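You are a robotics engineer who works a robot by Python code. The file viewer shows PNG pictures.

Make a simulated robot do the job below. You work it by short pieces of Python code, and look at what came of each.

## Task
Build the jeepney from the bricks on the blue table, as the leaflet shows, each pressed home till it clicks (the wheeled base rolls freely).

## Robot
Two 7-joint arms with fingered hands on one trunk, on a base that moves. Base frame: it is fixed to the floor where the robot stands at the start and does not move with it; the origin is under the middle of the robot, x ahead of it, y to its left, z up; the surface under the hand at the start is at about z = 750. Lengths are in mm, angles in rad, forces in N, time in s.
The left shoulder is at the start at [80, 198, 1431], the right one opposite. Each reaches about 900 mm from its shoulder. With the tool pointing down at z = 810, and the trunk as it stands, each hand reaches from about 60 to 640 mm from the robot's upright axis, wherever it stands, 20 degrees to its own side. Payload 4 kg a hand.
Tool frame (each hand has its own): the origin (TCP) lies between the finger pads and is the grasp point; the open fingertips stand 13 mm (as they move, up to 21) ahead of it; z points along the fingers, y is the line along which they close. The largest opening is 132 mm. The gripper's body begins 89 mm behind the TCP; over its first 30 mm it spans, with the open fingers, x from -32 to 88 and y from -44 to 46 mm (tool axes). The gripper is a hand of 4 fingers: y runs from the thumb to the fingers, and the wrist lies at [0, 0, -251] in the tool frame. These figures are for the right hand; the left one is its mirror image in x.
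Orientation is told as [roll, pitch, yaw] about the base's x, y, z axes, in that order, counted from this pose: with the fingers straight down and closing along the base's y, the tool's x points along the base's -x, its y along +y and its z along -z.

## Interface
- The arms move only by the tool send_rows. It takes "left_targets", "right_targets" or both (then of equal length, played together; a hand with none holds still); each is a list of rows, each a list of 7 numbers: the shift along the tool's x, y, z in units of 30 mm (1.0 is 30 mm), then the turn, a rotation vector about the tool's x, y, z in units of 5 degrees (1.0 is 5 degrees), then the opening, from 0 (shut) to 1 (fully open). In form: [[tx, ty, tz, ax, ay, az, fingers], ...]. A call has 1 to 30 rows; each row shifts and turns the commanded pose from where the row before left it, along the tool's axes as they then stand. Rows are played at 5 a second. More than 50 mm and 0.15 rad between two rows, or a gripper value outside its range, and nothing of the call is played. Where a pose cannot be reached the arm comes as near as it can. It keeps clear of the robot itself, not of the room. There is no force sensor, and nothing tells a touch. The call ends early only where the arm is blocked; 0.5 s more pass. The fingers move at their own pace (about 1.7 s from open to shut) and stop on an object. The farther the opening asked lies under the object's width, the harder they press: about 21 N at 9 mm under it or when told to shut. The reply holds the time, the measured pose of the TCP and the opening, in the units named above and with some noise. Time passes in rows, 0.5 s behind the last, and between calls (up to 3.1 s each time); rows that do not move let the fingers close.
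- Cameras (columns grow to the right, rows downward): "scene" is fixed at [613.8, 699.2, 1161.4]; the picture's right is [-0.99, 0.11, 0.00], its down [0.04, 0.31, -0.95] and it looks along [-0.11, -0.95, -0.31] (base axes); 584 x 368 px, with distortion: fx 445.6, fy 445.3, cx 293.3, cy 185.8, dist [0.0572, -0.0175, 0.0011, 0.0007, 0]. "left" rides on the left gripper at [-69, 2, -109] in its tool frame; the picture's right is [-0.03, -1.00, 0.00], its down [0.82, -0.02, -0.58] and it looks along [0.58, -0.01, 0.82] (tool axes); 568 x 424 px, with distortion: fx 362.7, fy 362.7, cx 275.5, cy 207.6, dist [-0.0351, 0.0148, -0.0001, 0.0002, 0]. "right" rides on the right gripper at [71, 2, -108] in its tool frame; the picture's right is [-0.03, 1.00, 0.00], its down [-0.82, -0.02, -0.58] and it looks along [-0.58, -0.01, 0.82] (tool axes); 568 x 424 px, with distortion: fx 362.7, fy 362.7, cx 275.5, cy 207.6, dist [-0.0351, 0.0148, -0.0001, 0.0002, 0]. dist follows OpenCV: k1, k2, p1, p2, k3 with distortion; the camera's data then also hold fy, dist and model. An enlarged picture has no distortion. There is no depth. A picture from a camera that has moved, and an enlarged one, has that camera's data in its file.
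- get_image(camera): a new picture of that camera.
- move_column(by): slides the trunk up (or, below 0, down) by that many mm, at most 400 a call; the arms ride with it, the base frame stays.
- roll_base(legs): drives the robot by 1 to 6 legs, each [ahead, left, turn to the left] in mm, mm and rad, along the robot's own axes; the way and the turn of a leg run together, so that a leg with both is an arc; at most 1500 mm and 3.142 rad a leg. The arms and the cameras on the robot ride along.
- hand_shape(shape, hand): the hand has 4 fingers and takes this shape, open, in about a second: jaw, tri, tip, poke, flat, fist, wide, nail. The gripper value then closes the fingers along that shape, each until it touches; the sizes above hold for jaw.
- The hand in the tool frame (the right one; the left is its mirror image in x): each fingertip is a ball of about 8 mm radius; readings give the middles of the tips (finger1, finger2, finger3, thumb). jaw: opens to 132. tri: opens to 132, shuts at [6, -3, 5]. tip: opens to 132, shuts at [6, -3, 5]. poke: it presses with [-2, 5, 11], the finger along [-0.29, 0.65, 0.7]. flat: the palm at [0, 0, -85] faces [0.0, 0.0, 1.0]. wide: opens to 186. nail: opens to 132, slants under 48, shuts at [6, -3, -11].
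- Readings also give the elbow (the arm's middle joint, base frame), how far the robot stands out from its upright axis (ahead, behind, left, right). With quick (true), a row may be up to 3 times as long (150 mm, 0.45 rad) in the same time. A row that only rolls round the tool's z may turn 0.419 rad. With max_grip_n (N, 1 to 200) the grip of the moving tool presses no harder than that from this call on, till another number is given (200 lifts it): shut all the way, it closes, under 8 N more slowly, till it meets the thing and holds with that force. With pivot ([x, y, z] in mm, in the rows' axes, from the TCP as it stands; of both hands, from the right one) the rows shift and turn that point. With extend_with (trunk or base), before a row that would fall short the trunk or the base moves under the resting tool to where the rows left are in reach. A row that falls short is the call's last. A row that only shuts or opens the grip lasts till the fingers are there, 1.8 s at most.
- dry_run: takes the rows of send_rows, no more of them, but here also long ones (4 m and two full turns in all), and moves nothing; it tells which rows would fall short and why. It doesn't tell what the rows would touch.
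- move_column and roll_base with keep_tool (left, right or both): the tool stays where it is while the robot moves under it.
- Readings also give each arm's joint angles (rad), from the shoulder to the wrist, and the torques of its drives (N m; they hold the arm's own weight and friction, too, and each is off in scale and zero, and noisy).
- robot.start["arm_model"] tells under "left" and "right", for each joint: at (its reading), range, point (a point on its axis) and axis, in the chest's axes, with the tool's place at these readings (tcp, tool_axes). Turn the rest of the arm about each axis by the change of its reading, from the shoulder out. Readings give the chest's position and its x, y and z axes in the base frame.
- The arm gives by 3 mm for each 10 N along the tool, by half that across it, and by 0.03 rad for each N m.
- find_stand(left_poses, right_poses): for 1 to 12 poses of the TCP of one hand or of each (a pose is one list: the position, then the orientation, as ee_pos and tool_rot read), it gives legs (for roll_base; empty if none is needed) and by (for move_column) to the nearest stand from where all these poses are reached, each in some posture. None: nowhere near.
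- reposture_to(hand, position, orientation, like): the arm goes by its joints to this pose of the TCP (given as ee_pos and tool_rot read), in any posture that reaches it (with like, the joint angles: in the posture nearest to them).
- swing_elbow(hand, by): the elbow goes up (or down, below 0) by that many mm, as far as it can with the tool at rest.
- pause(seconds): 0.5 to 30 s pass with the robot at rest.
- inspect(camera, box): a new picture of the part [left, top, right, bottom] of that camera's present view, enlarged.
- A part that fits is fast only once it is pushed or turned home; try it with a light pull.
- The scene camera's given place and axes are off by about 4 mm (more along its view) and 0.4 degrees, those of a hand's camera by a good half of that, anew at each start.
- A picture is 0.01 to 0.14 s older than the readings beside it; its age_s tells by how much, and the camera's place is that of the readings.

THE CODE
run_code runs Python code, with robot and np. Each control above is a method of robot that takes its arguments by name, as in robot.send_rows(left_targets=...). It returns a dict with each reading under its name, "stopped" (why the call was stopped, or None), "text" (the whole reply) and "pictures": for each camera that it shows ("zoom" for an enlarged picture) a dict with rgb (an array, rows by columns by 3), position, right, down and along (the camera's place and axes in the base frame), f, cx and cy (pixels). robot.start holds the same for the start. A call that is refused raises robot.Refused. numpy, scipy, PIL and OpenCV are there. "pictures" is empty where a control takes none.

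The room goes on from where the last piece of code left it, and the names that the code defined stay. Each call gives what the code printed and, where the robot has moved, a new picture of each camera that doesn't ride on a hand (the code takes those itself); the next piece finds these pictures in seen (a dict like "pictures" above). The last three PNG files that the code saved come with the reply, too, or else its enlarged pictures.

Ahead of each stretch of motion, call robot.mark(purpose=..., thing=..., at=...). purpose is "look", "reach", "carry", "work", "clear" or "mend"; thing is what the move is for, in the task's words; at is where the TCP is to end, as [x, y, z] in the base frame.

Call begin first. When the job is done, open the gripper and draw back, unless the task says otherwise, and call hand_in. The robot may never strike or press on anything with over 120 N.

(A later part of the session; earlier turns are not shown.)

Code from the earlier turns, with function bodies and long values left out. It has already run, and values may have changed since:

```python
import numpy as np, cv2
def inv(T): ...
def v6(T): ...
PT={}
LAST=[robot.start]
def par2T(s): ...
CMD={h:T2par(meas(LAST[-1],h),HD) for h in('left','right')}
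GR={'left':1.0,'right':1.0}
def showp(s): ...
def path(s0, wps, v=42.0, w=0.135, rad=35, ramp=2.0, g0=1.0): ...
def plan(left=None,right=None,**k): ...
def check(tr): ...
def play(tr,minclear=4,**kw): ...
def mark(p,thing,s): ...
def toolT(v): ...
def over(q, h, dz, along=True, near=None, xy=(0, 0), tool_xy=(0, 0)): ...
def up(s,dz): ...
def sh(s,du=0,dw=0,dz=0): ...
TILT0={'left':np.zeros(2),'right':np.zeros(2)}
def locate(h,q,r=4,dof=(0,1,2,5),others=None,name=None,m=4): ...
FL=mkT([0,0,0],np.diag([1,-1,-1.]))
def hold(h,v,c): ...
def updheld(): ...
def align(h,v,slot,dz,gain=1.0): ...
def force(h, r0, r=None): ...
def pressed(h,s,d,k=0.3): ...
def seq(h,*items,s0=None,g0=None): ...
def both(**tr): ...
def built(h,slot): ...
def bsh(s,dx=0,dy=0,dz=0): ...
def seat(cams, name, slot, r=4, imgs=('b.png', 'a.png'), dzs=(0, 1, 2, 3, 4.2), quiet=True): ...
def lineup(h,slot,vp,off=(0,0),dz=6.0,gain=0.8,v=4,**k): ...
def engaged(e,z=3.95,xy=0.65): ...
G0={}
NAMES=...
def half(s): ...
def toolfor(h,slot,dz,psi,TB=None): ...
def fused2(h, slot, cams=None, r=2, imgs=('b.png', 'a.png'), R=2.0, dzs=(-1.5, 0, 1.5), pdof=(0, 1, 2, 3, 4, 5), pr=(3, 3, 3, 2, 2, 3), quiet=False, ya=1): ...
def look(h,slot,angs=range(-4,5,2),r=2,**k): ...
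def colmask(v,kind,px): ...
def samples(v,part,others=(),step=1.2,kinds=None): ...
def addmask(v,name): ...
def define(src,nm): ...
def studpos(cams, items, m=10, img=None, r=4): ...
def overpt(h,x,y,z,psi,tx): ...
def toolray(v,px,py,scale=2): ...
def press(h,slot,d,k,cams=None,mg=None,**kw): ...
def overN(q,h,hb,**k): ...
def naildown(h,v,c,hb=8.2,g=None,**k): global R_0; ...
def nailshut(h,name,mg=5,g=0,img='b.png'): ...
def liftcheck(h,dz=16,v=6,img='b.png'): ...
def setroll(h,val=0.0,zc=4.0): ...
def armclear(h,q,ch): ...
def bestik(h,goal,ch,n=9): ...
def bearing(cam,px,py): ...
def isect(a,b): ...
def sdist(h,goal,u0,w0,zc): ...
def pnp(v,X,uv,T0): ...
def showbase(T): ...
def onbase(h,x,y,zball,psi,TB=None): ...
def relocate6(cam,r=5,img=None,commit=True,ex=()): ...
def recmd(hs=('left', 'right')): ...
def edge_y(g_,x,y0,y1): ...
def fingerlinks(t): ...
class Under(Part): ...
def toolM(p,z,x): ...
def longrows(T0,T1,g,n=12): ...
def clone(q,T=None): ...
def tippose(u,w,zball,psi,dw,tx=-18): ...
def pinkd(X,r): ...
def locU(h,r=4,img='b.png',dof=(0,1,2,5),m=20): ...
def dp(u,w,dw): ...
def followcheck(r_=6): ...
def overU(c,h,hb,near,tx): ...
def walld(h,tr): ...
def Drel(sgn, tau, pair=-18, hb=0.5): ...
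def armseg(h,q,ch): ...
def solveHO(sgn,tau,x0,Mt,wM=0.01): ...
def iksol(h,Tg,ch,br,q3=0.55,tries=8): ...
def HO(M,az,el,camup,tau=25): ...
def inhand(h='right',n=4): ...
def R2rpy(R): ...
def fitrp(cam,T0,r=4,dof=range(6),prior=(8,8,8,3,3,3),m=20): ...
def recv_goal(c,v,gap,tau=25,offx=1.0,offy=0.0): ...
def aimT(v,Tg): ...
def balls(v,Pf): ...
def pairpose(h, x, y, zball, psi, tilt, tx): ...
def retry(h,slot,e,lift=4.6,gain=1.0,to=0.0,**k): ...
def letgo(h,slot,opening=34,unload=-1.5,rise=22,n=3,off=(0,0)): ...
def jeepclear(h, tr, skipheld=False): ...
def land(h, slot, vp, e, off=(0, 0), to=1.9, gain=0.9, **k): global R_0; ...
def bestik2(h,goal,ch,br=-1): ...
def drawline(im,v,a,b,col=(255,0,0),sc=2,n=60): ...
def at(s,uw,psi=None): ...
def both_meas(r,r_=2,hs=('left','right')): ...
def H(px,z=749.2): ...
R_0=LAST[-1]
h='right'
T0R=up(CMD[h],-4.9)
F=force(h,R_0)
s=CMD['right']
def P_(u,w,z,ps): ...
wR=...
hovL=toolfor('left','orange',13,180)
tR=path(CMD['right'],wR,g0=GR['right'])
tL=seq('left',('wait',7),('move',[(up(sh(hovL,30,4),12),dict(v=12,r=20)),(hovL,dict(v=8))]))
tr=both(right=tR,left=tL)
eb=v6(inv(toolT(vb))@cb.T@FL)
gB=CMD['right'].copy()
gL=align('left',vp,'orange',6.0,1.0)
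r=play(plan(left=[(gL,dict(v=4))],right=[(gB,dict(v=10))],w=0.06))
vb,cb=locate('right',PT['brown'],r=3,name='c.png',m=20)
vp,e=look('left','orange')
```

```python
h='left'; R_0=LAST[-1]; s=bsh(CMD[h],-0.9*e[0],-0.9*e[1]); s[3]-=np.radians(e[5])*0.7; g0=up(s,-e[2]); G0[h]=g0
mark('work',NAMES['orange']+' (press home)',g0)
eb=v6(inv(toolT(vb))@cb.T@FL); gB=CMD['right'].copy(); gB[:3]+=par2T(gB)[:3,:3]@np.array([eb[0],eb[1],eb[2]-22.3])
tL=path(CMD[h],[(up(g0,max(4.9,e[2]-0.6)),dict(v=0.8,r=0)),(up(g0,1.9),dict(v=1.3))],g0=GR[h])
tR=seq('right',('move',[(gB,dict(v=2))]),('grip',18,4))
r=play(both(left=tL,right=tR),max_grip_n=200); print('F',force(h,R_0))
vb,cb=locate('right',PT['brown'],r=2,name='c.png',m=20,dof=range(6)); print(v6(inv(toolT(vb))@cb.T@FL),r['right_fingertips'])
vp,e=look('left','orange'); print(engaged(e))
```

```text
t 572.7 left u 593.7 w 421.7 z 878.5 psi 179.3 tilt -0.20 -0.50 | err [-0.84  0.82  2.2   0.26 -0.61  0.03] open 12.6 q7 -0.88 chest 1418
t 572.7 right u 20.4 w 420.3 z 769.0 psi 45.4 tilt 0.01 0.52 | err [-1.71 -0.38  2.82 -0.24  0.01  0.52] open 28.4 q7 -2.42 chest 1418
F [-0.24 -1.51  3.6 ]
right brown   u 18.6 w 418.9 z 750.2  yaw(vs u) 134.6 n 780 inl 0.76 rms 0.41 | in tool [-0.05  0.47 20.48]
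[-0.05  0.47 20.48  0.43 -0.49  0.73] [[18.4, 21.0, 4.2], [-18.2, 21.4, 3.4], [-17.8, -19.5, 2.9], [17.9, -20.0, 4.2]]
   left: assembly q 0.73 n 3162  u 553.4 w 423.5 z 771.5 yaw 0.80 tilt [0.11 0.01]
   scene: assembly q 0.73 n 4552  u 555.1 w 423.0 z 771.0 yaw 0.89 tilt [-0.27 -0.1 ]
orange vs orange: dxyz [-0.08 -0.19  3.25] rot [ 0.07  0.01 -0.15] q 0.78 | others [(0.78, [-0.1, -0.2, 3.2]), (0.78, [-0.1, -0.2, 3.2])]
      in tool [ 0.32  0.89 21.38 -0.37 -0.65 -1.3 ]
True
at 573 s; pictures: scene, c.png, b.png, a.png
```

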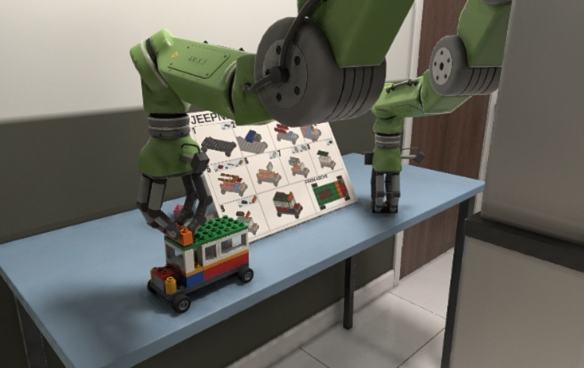

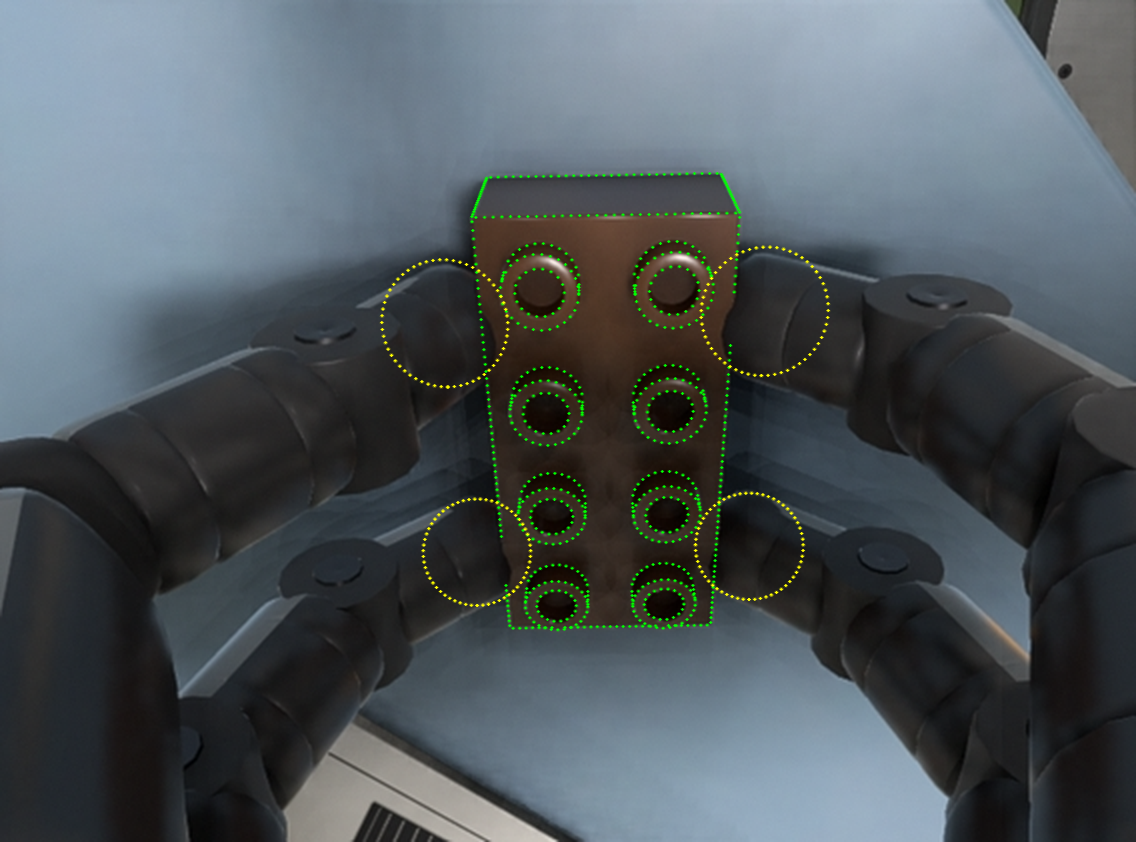

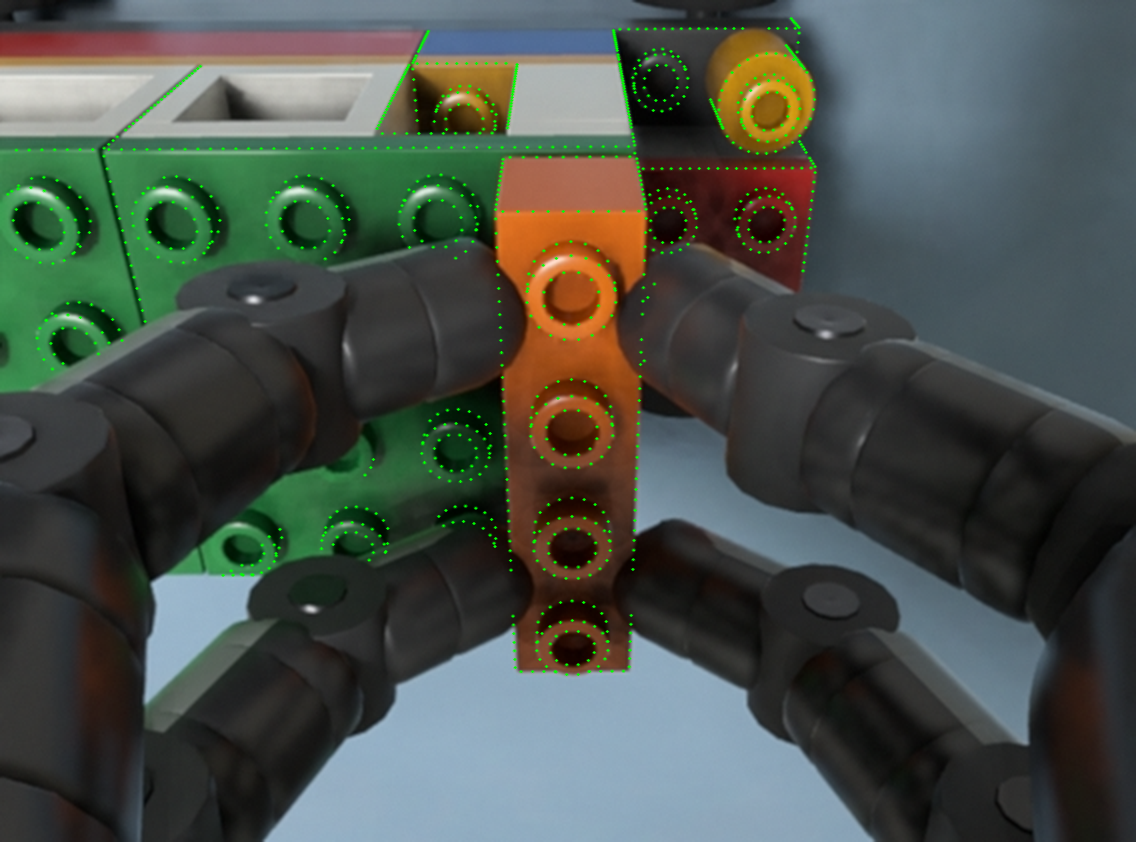

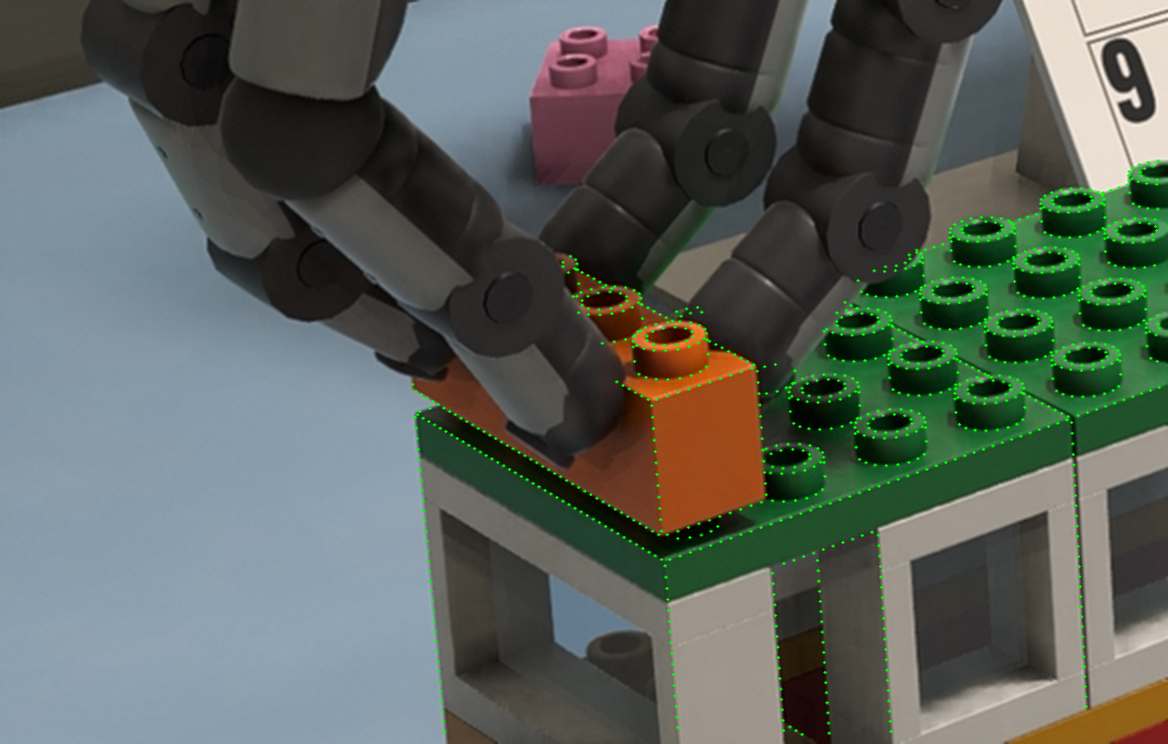

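```python
hold('right',vb,cb)
vp,e=press('left','orange',13.5,0.17)
```

```text
t 574.1 left u 594.5 w 421.5 z 872.8 psi 179.2 tilt -0.53 -1.03 | err [-0.05  2.86  8.5   0.15 -0.93 -0.49] open 12.9 q7 -0.90 chest 1419
   F [ 0.12 -0.21 20.45] [[-17.7, 14.3, 3.7], [18.2, 12.6, 3.4], [17.9, -11.8, 4.1], [-18.4, -11.3, 3.9]]
   left: assembly q 0.74 n 2986  u 554.2 w 422.1 z 771.2 yaw 0.88 tilt [ 0.14 -0.15]
   scene: assembly q 0.74 n 4295  u 554.7 w 423.1 z 770.9 yaw 0.87 tilt [-0.24 -0.09]
orange in orange: dxyz [-0.14 -0.16 -0.03] rot [-0.02  0.22 -0.22] q 0.72 corner gaps [-0.05  0.01 -0.07 -0.01]
      in tool [ 0.26  1.03 20.52 -0.64 -0.99 -1.2 ]
at 574 s; pictures: scene, b.png, a.png
```

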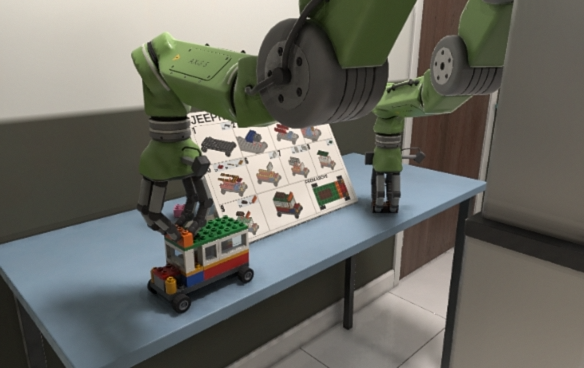

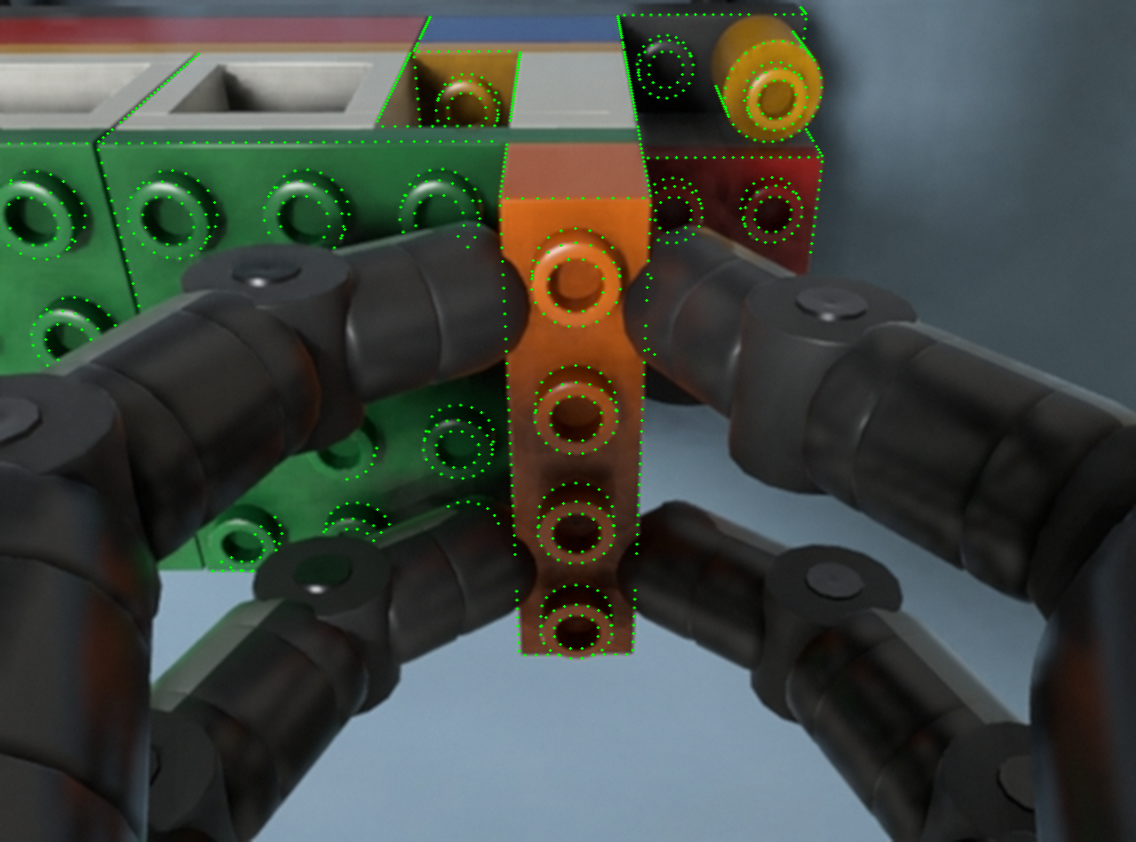

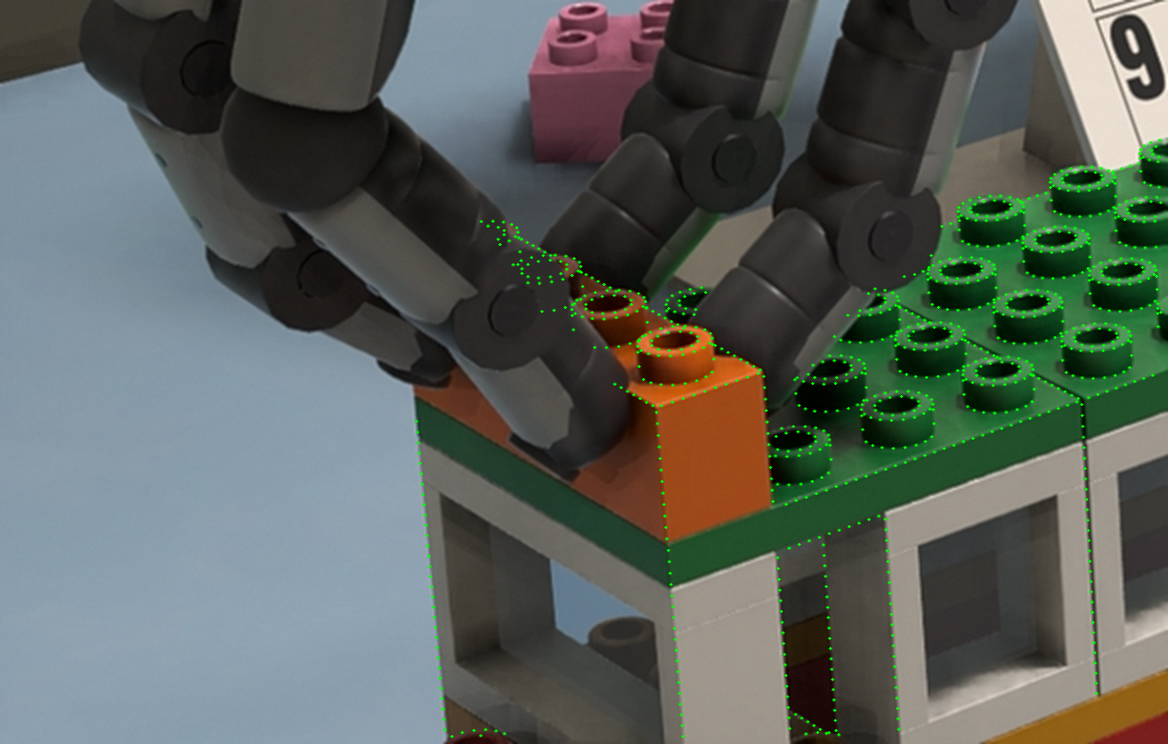

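```python
a=up(G0['left'],-1.6); built('left','orange'); b=up(a,30)
s=CMD['right']; hovB=toolfor('right','brown',13,90); print(showp(hovB))
wR=[(up(s,22),dict(v=11,r=12)),(P_(70,438,830,54),dict(v=26,r=40)),(P_(200,466,872,70),dict(v=28,r=70)),(P_(400,440,900,86),dict(v=28))]
tR=path(s,wR,g0=GR['right'])
tL=seq('left',('move',[(a,dict(v=6))]),('grip',40,3),('move',[(b,dict(v=9))]))
tr=both(left=tL,right=tR); check(tr); print(min(jeepclear('right',tr['right'])))
mark('carry',NAMES['brown'],hovB)
r=play(tr); print(r['left_fingertips'],r['right_joint angles'])
T0=PT['base'].T.copy(); relocate6('scene',r=3,img='a.png',commit=False); v=relocate6('left',r=3,img='b.png'); print('   moved',v6(inv(T0)@PT['base'].T))
updheld(); vb,cb=locate('right',PT['brown'],r=2,name='c.png',m=20,dof=range(6)); print(v6(inv(toolT(vb))@cb.T@FL)); hold('right',vb,cb)
```

```text
u 522.1 w 423.5 z 884.6 psi 91.6 tilt 0.23 0.62
left 19 rows; clearance leaflet/other hand (np.float64(154.8), np.float64(90.0))
right 19 rows; clearance leaflet/other hand (np.float64(41.5), np.float64(90.0))
every row is in reach
left fingertips at the last pose, as now bent (base frame): [[706.0, 29.0, 898.0], [728.0, 1.0, 899.0], [748.0, 16.0, 899.0], [726.0, 44.0, 898.0]]
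right fingertips at the last pose, as now bent (base frame): [[558.0, -103.0, 896.0], [588.0, -83.0, 896.0], [611.0, -117.0, 896.0], [581.0, -137.0, 896.0]]
48.0
t 579.0 left u 595.6 w 421.0 z 901.9 psi 179.3 tilt -0.06 -0.69 | err [ 1.06  0.13 -0.9   0.26 -0.47 -0.15] open 40.5 q7 -0.83 chest 1419
t 579.0 right u 400.0 w 440.7 z 899.7 psi 85.9 tilt -0.28 0.43 | err [ 0.01  0.66 -0.3  -0.12 -0.28  0.43] open 28.4 q7 -1.82 chest 1419
[[-17.8, 28.5, 5.1], [18.2, 27.4, 5.2], [18.4, -27.5, 4.8], [-18.5, -26.7, 4.3]] [-0.565, -0.431, 1.124, 0.969, 0.681, -2.049, -1.817]
scene q 0.73 3558 u 556.0 w 422.2 z 771.3 yaw 0.92 tilt [-0.2  -0.12]
left q 0.78 2990 u 555.3 w 423.4 z 771.7 yaw 0.90 tilt [-0.04 -0.02]
   moved [ 1.06 -1.34  0.5  -0.18  0.13  0.02]
right brown   u 396.0 w 442.3 z 879.9  yaw(vs u) 175.4 n 781 inl 0.79 rms 0.38 | in tool [-0.33  0.47 20.79]
[-0.33  0.47 20.79  0.07 -0.66  0.48]
at 579 s; pictures: scene, a.png, b.png, c.png
```

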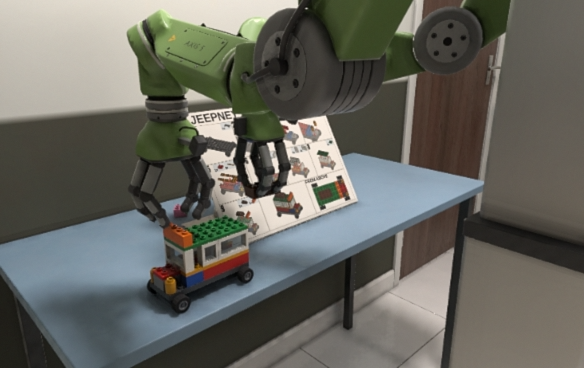

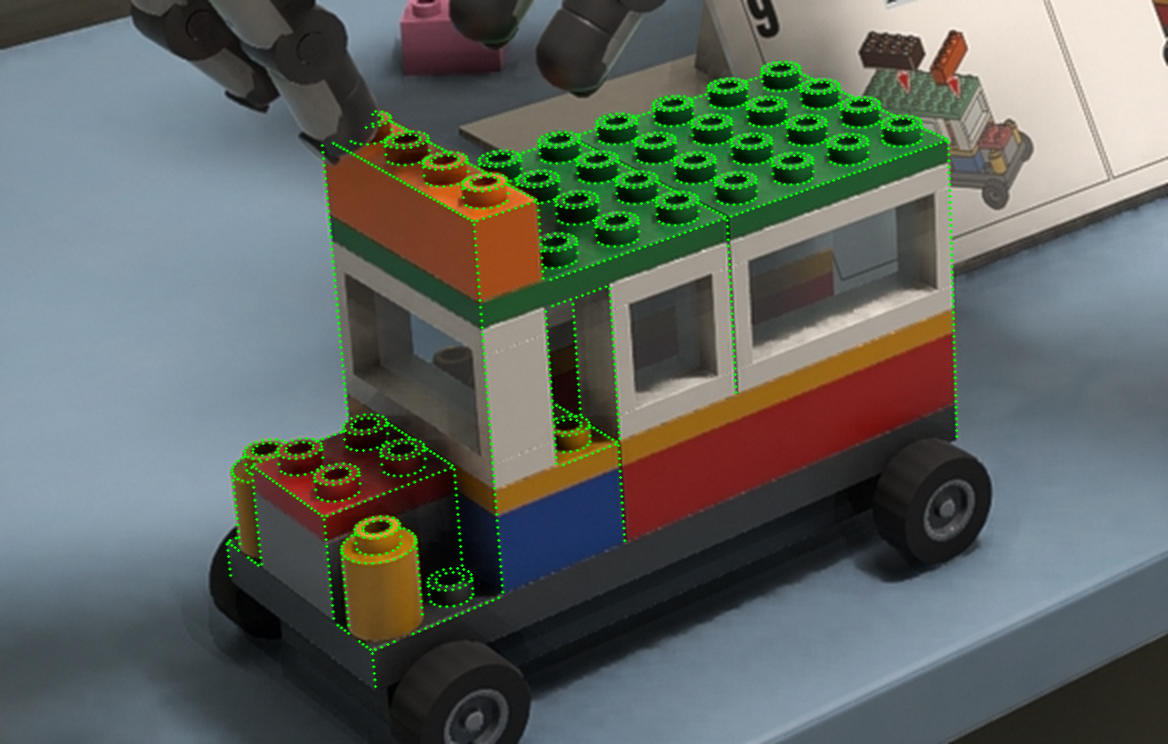

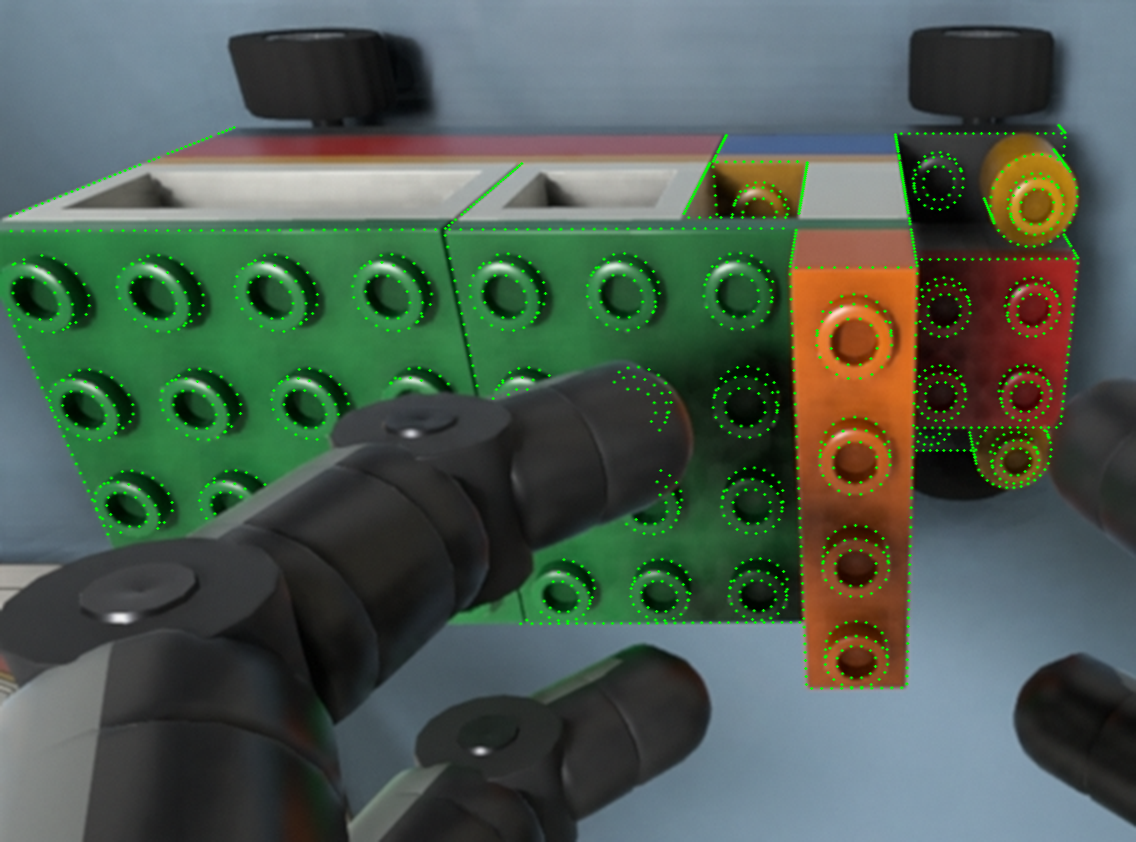

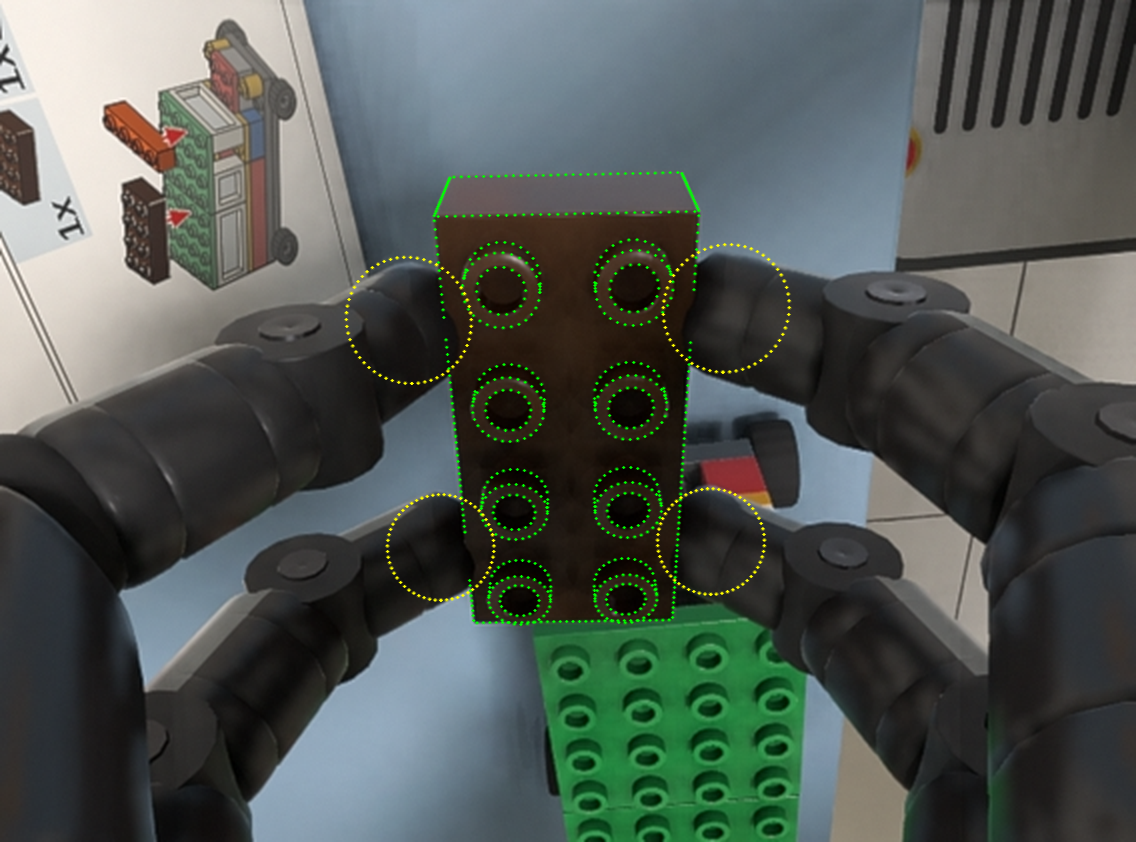

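```python
hovB=toolfor('right','brown',13,90); hovB=sh(hovB,1.0,-1.0,0); print(showp(hovB))
sl=CMD['left']
def PL(u,w,z,ps): x=at(sl,(u,w),ps); x[2]=z; x[4:]=0; return x
tL=path(sl,[(PL(622,464,922,180),dict(v=12,r=25,g=55/132)),(PL(770,480,935,180),dict(v=18,g=90/132))],g0=GR['left'])
tR=seq('right',('wait',5),('move',[(up(sh(hovB,-30,2),11),dict(v=16,r=20)),(hovB,dict(v=9))]))
tr=both(left=tL,right=tR); check(tr); print(min(jeepclear('left',tr['left'])),min(jeepclear('right',tr['right'])))
mark('carry',NAMES['brown'],hovB)
r=play(tr)
vp,e=look('right','brown',r=5)
```

```text
u 524.2 w 423.4 z 885.5 psi 91.4 tilt -0.37 0.52
left 17 rows; clearance leaflet/other hand (np.float64(163.1), np.float64(91.6))
right 17 rows; clearance leaflet/other hand (np.float64(91.7), np.float64(91.6))
every row is in reach
left fingertips at the last pose, as now bent (base frame): [[870.0, 80.0, 930.0], [893.0, 52.0, 930.0], [936.0, 84.0, 930.0], [914.0, 113.0, 930.0]]
right fingertips at the last pose, as now bent (base frame): [[647.0, -17.0, 881.0], [675.0, 5.0, 880.0], [700.0, -27.0, 880.0], [672.0, -49.0, 881.0]]
21.5 9.0
t 583.3 left u 769.7 w 479.8 z 934.3 psi 179.7 tilt -0.65 -0.27 | err [-0.31 -0.16 -0.7  -0.28 -0.65 -0.27] open 88.0 q7 -1.22 chest 1420
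t 583.3 right u 523.8 w 426.0 z 883.5 psi 91.1 tilt -0.62 0.97 | err [-0.34  2.66 -2.   -0.24 -0.25  0.45] open 28.4 q7 -1.70 chest 1420
   right: assembly q 0.78 n 2791  u 552.9 w 424.4 z 771.3 yaw 0.54 tilt [-0.27 -0.03]
   scene: assembly q 0.74 n 4778  u 555.8 w 422.5 z 771.2 yaw 0.90 tilt [-0.09 -0.07]
brown vs brown: dxyz [ 0.57 -1.63 12.87] rot [0.34 0.51 0.12] q 0.67 | others [(0.67, [0.6, -1.6, 12.9]), (0.67, [0.6, -1.6, 12.9])]
      in tool [-0.25  0.55 20.7   0.   -0.54  0.43]
at 583 s; pictures: scene, b.png, a.png
```

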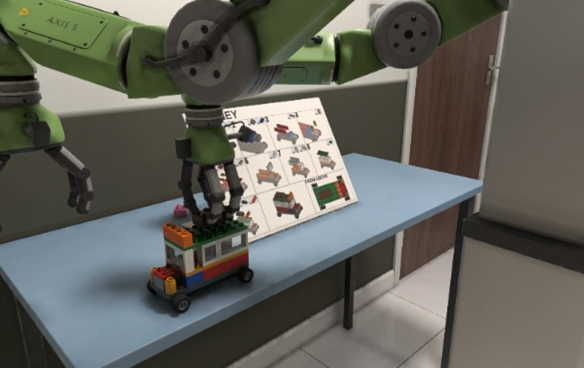

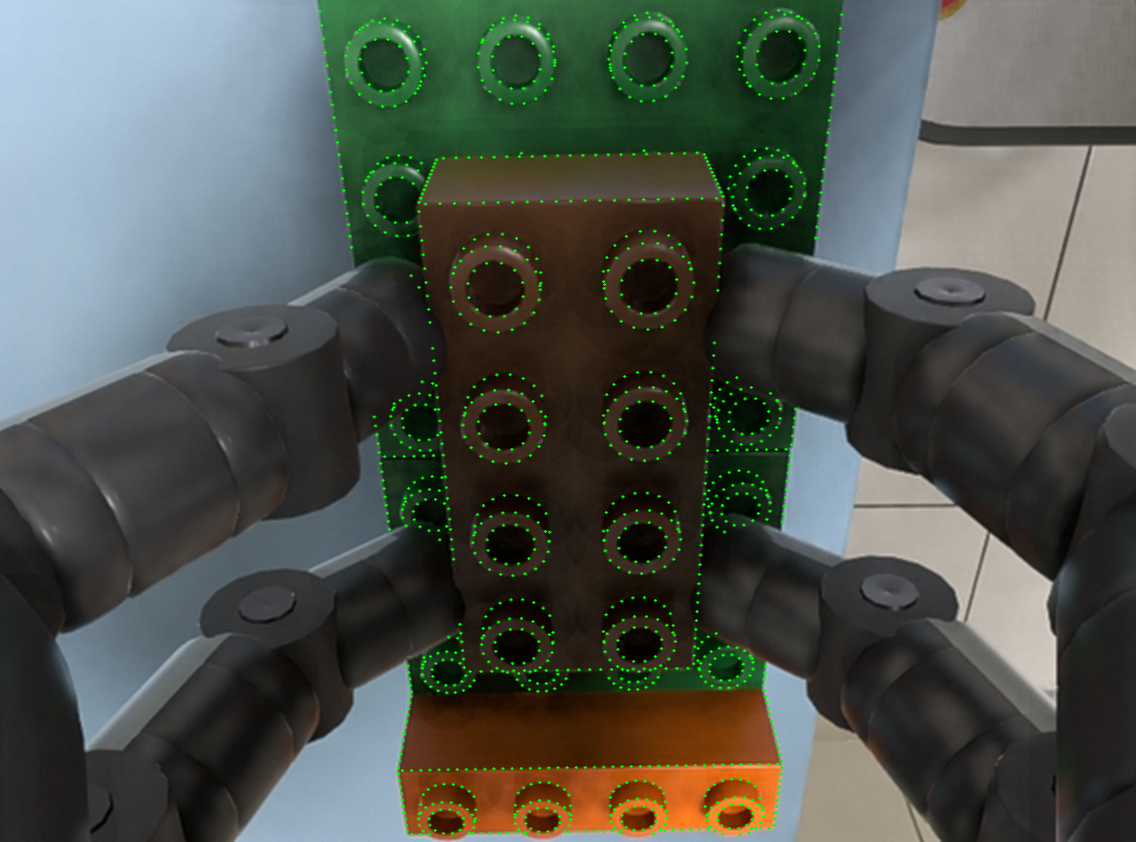

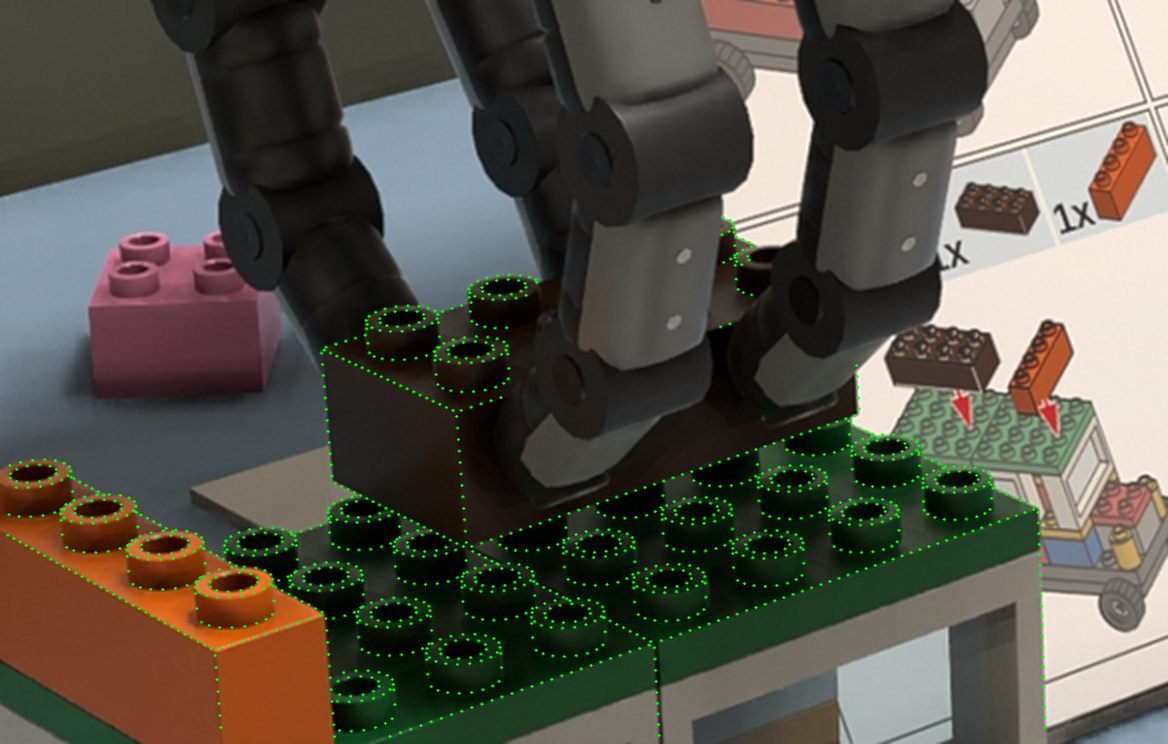

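```python
vp,e=lineup('right','brown',vp,dz=6,gain=1)
```

```text
t 584.3 right u 522.8 w 422.5 z 877.0 psi 91.3 tilt -0.51 0.55 | err [-0.64  0.81 -1.63 -0.01 -0.18  0.64] open 28.4 q7 -1.71 chest 1420
   right: assembly q 0.79 n 2896  u 553.2 w 423.0 z 771.9 yaw 0.62 tilt [-0.25 -0.06]
   scene: assembly q 0.73 n 4071  u 555.8 w 422.4 z 771.3 yaw 0.90 tilt [-0.09 -0.07]
brown vs brown: dxyz [-0.82  1.04  6.58] rot [0.03 0.25 0.34] q 0.62 | others [(0.62, [-0.8, 1.0, 6.6]), (0.62, [-0.8, 1.0, 6.6])]
      in tool [-0.15  0.61 20.66  0.1  -0.49  0.21]
at 584 s; pictures: scene, b.png, a.png
```

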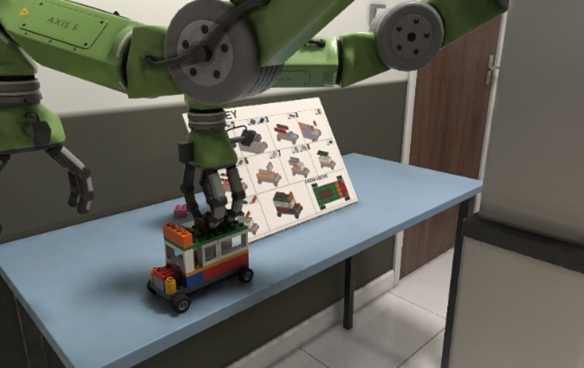

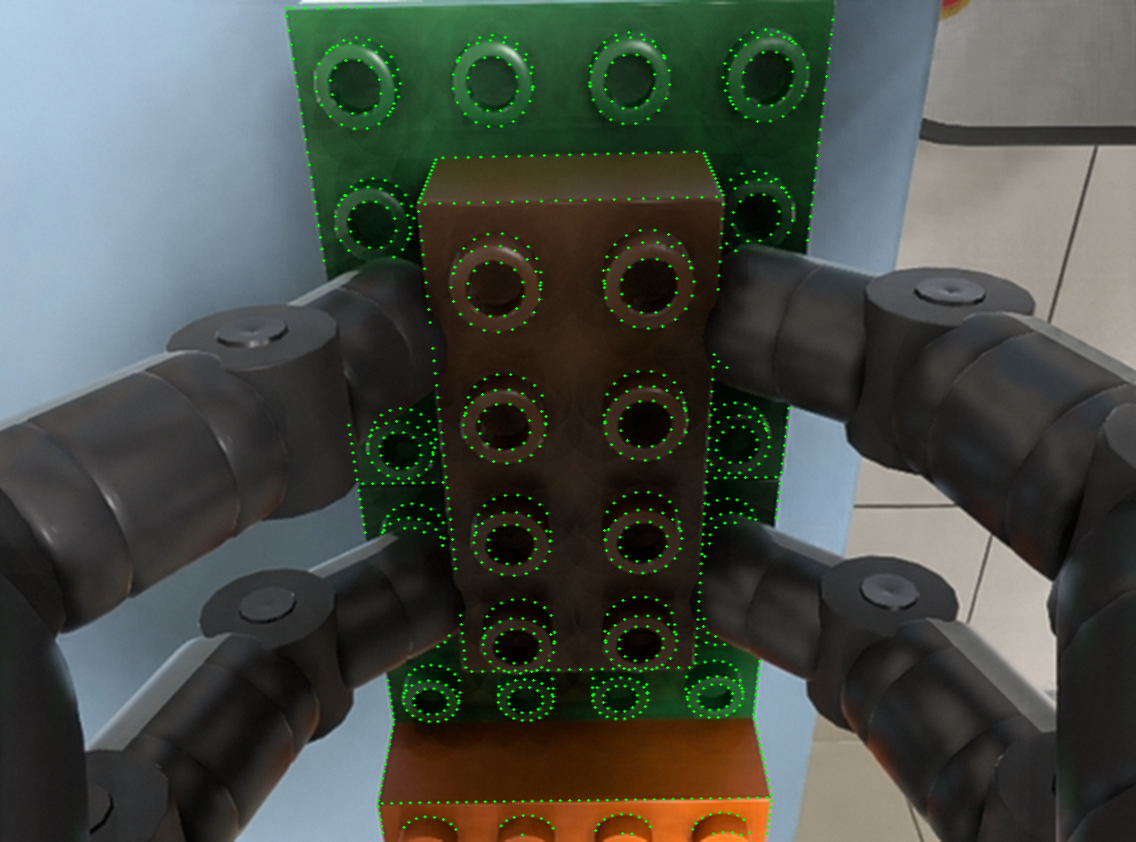

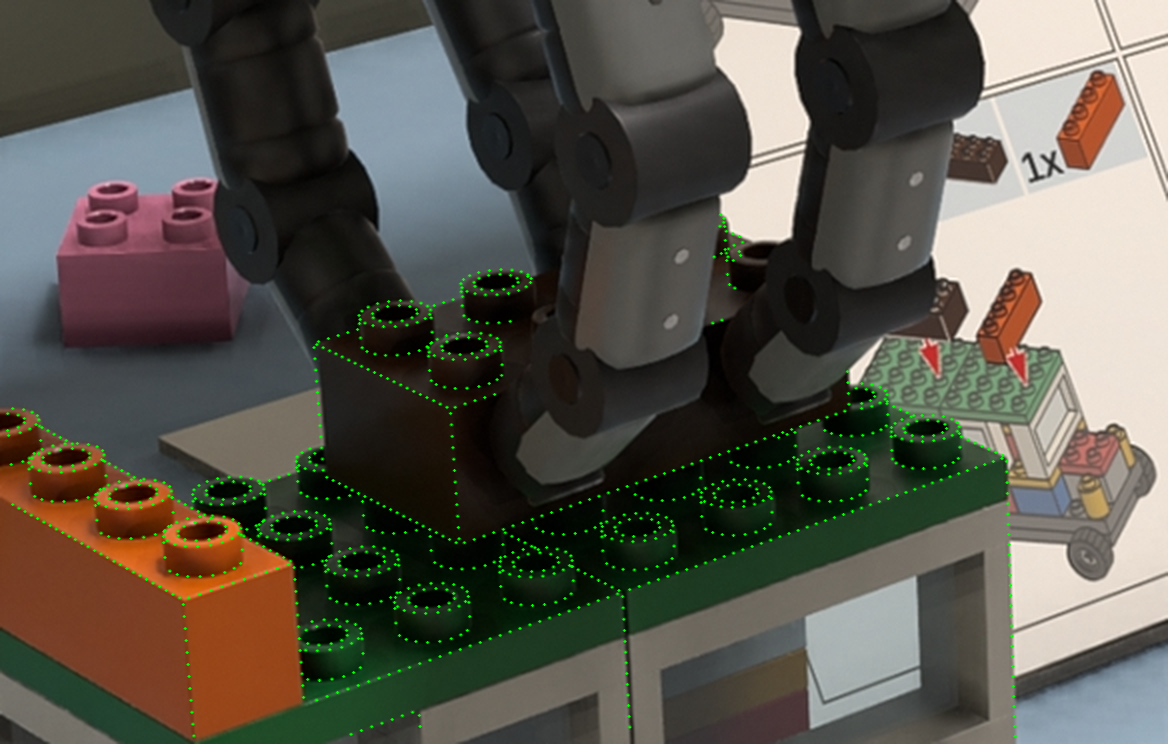

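```python
h='right'; s=bsh(up(CMD[h],-(e[2]-5.5)),-0.85*e[0],-0.85*e[1]); s[3]-=np.radians(e[5])*0.6
r=play(plan(right=[(s,dict(v=0.9))])); vp,e=look('right','brown')
```

```text
t 585.4 right u 523.5 w 422.9 z 876.8 psi 91.3 tilt -0.55 0.51 | err [-0.65  0.33 -0.75  0.2  -0.23  0.6 ] open 28.4 q7 -1.72 chest 1420
   right: assembly q 0.79 n 2912  u 552.1 w 424.7 z 772.8 yaw 0.54 tilt [-0.31 -0.08]
   scene: assembly q 0.73 n 4032  u 555.9 w 422.4 z 771.4 yaw 0.93 tilt [-0.07 -0.08]
brown vs brown: dxyz [ 0.14 -0.2   5.77] rot [0.01 0.07 0.25] q 0.65 | others [(0.65, [0.1, -0.2, 5.8]), (0.65, [0.1, -0.2, 5.8])]
      in tool [-0.14  0.54 20.48  0.1  -0.63  0.31]
at 585 s; pictures: scene, b.png, a.png
```

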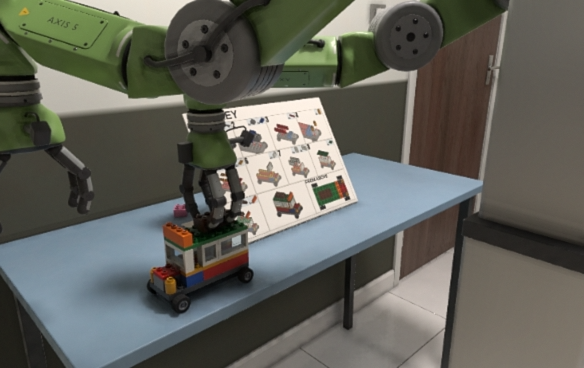

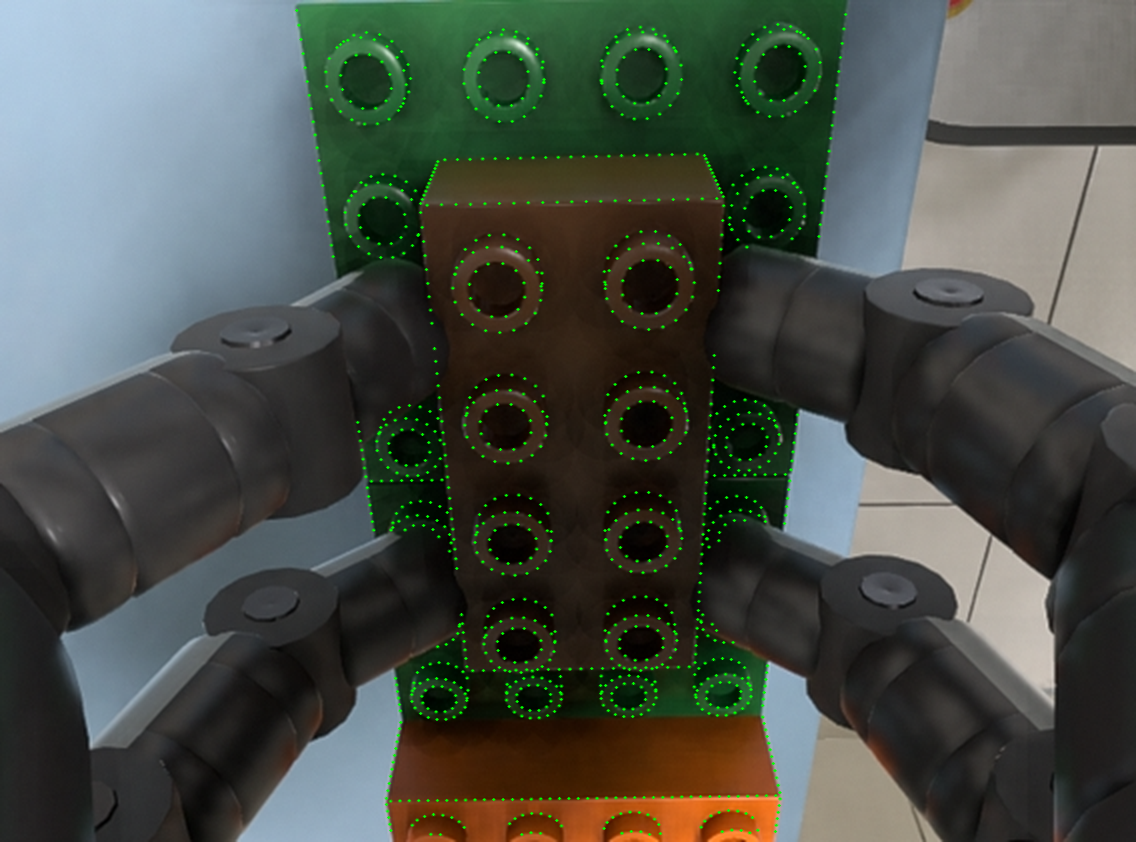

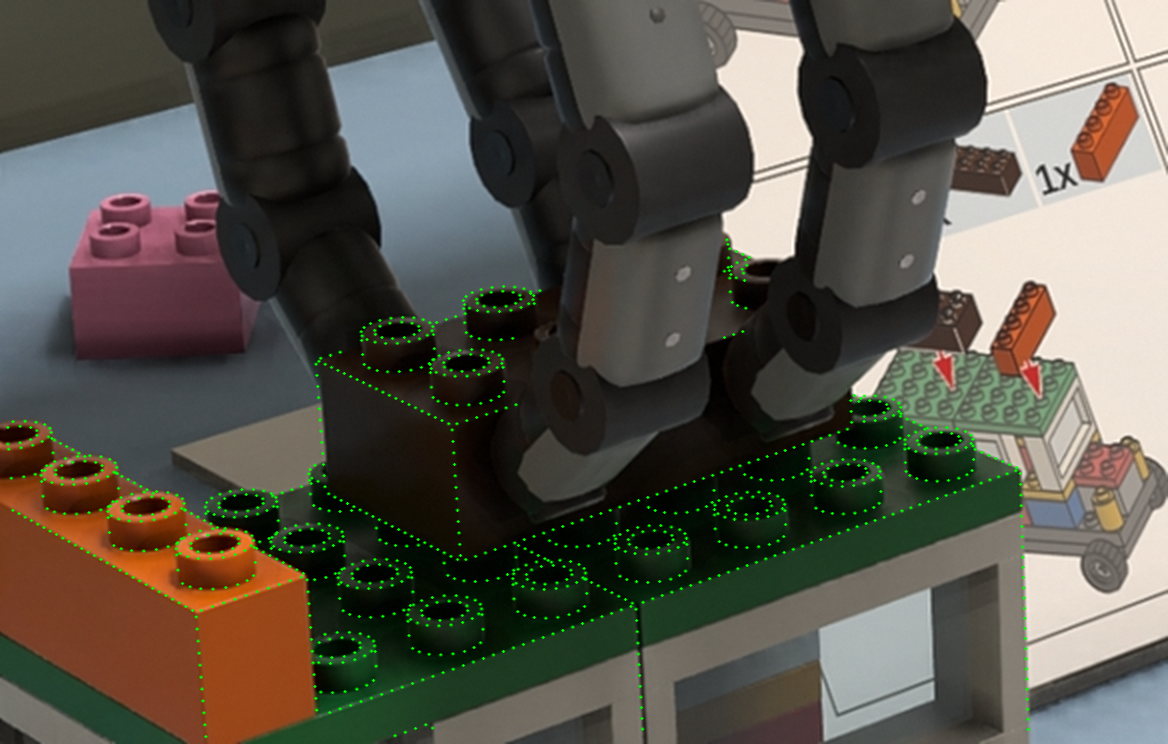

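```python
vp,e=land('right','brown',vp,e,to=1.7); print(engaged(e))
```

```text
t 587.1 right u 524.5 w 423.0 z 873.4 psi 90.8 tilt -0.54 0.60 | err [ 0.5   0.66 -0.08 -0.08 -0.21  0.69] open 28.5 q7 -1.71 chest 1418
   F [-0.2  -1.52  5.94]
   right: assembly q 0.79 n 2908  u 554.5 w 424.6 z 773.1 yaw 0.52 tilt [-0.22 -0.14]
   scene: assembly q 0.74 n 3946  u 556.6 w 422.4 z 771.3 yaw 0.90 tilt [-0.08 -0.1 ]
brown vs brown: dxyz [0.15 0.07 3.41] rot [ 0.2  -0.08 -0.03] q 0.68 | others [(0.67, [0.1, 0.1, 3.4]), (0.67, [0.1, 0.1, 3.4])]
      in tool [-0.19  0.62 20.11 -0.06 -0.79  0.19]
True
at 587 s; pictures: scene, b.png, a.png
```

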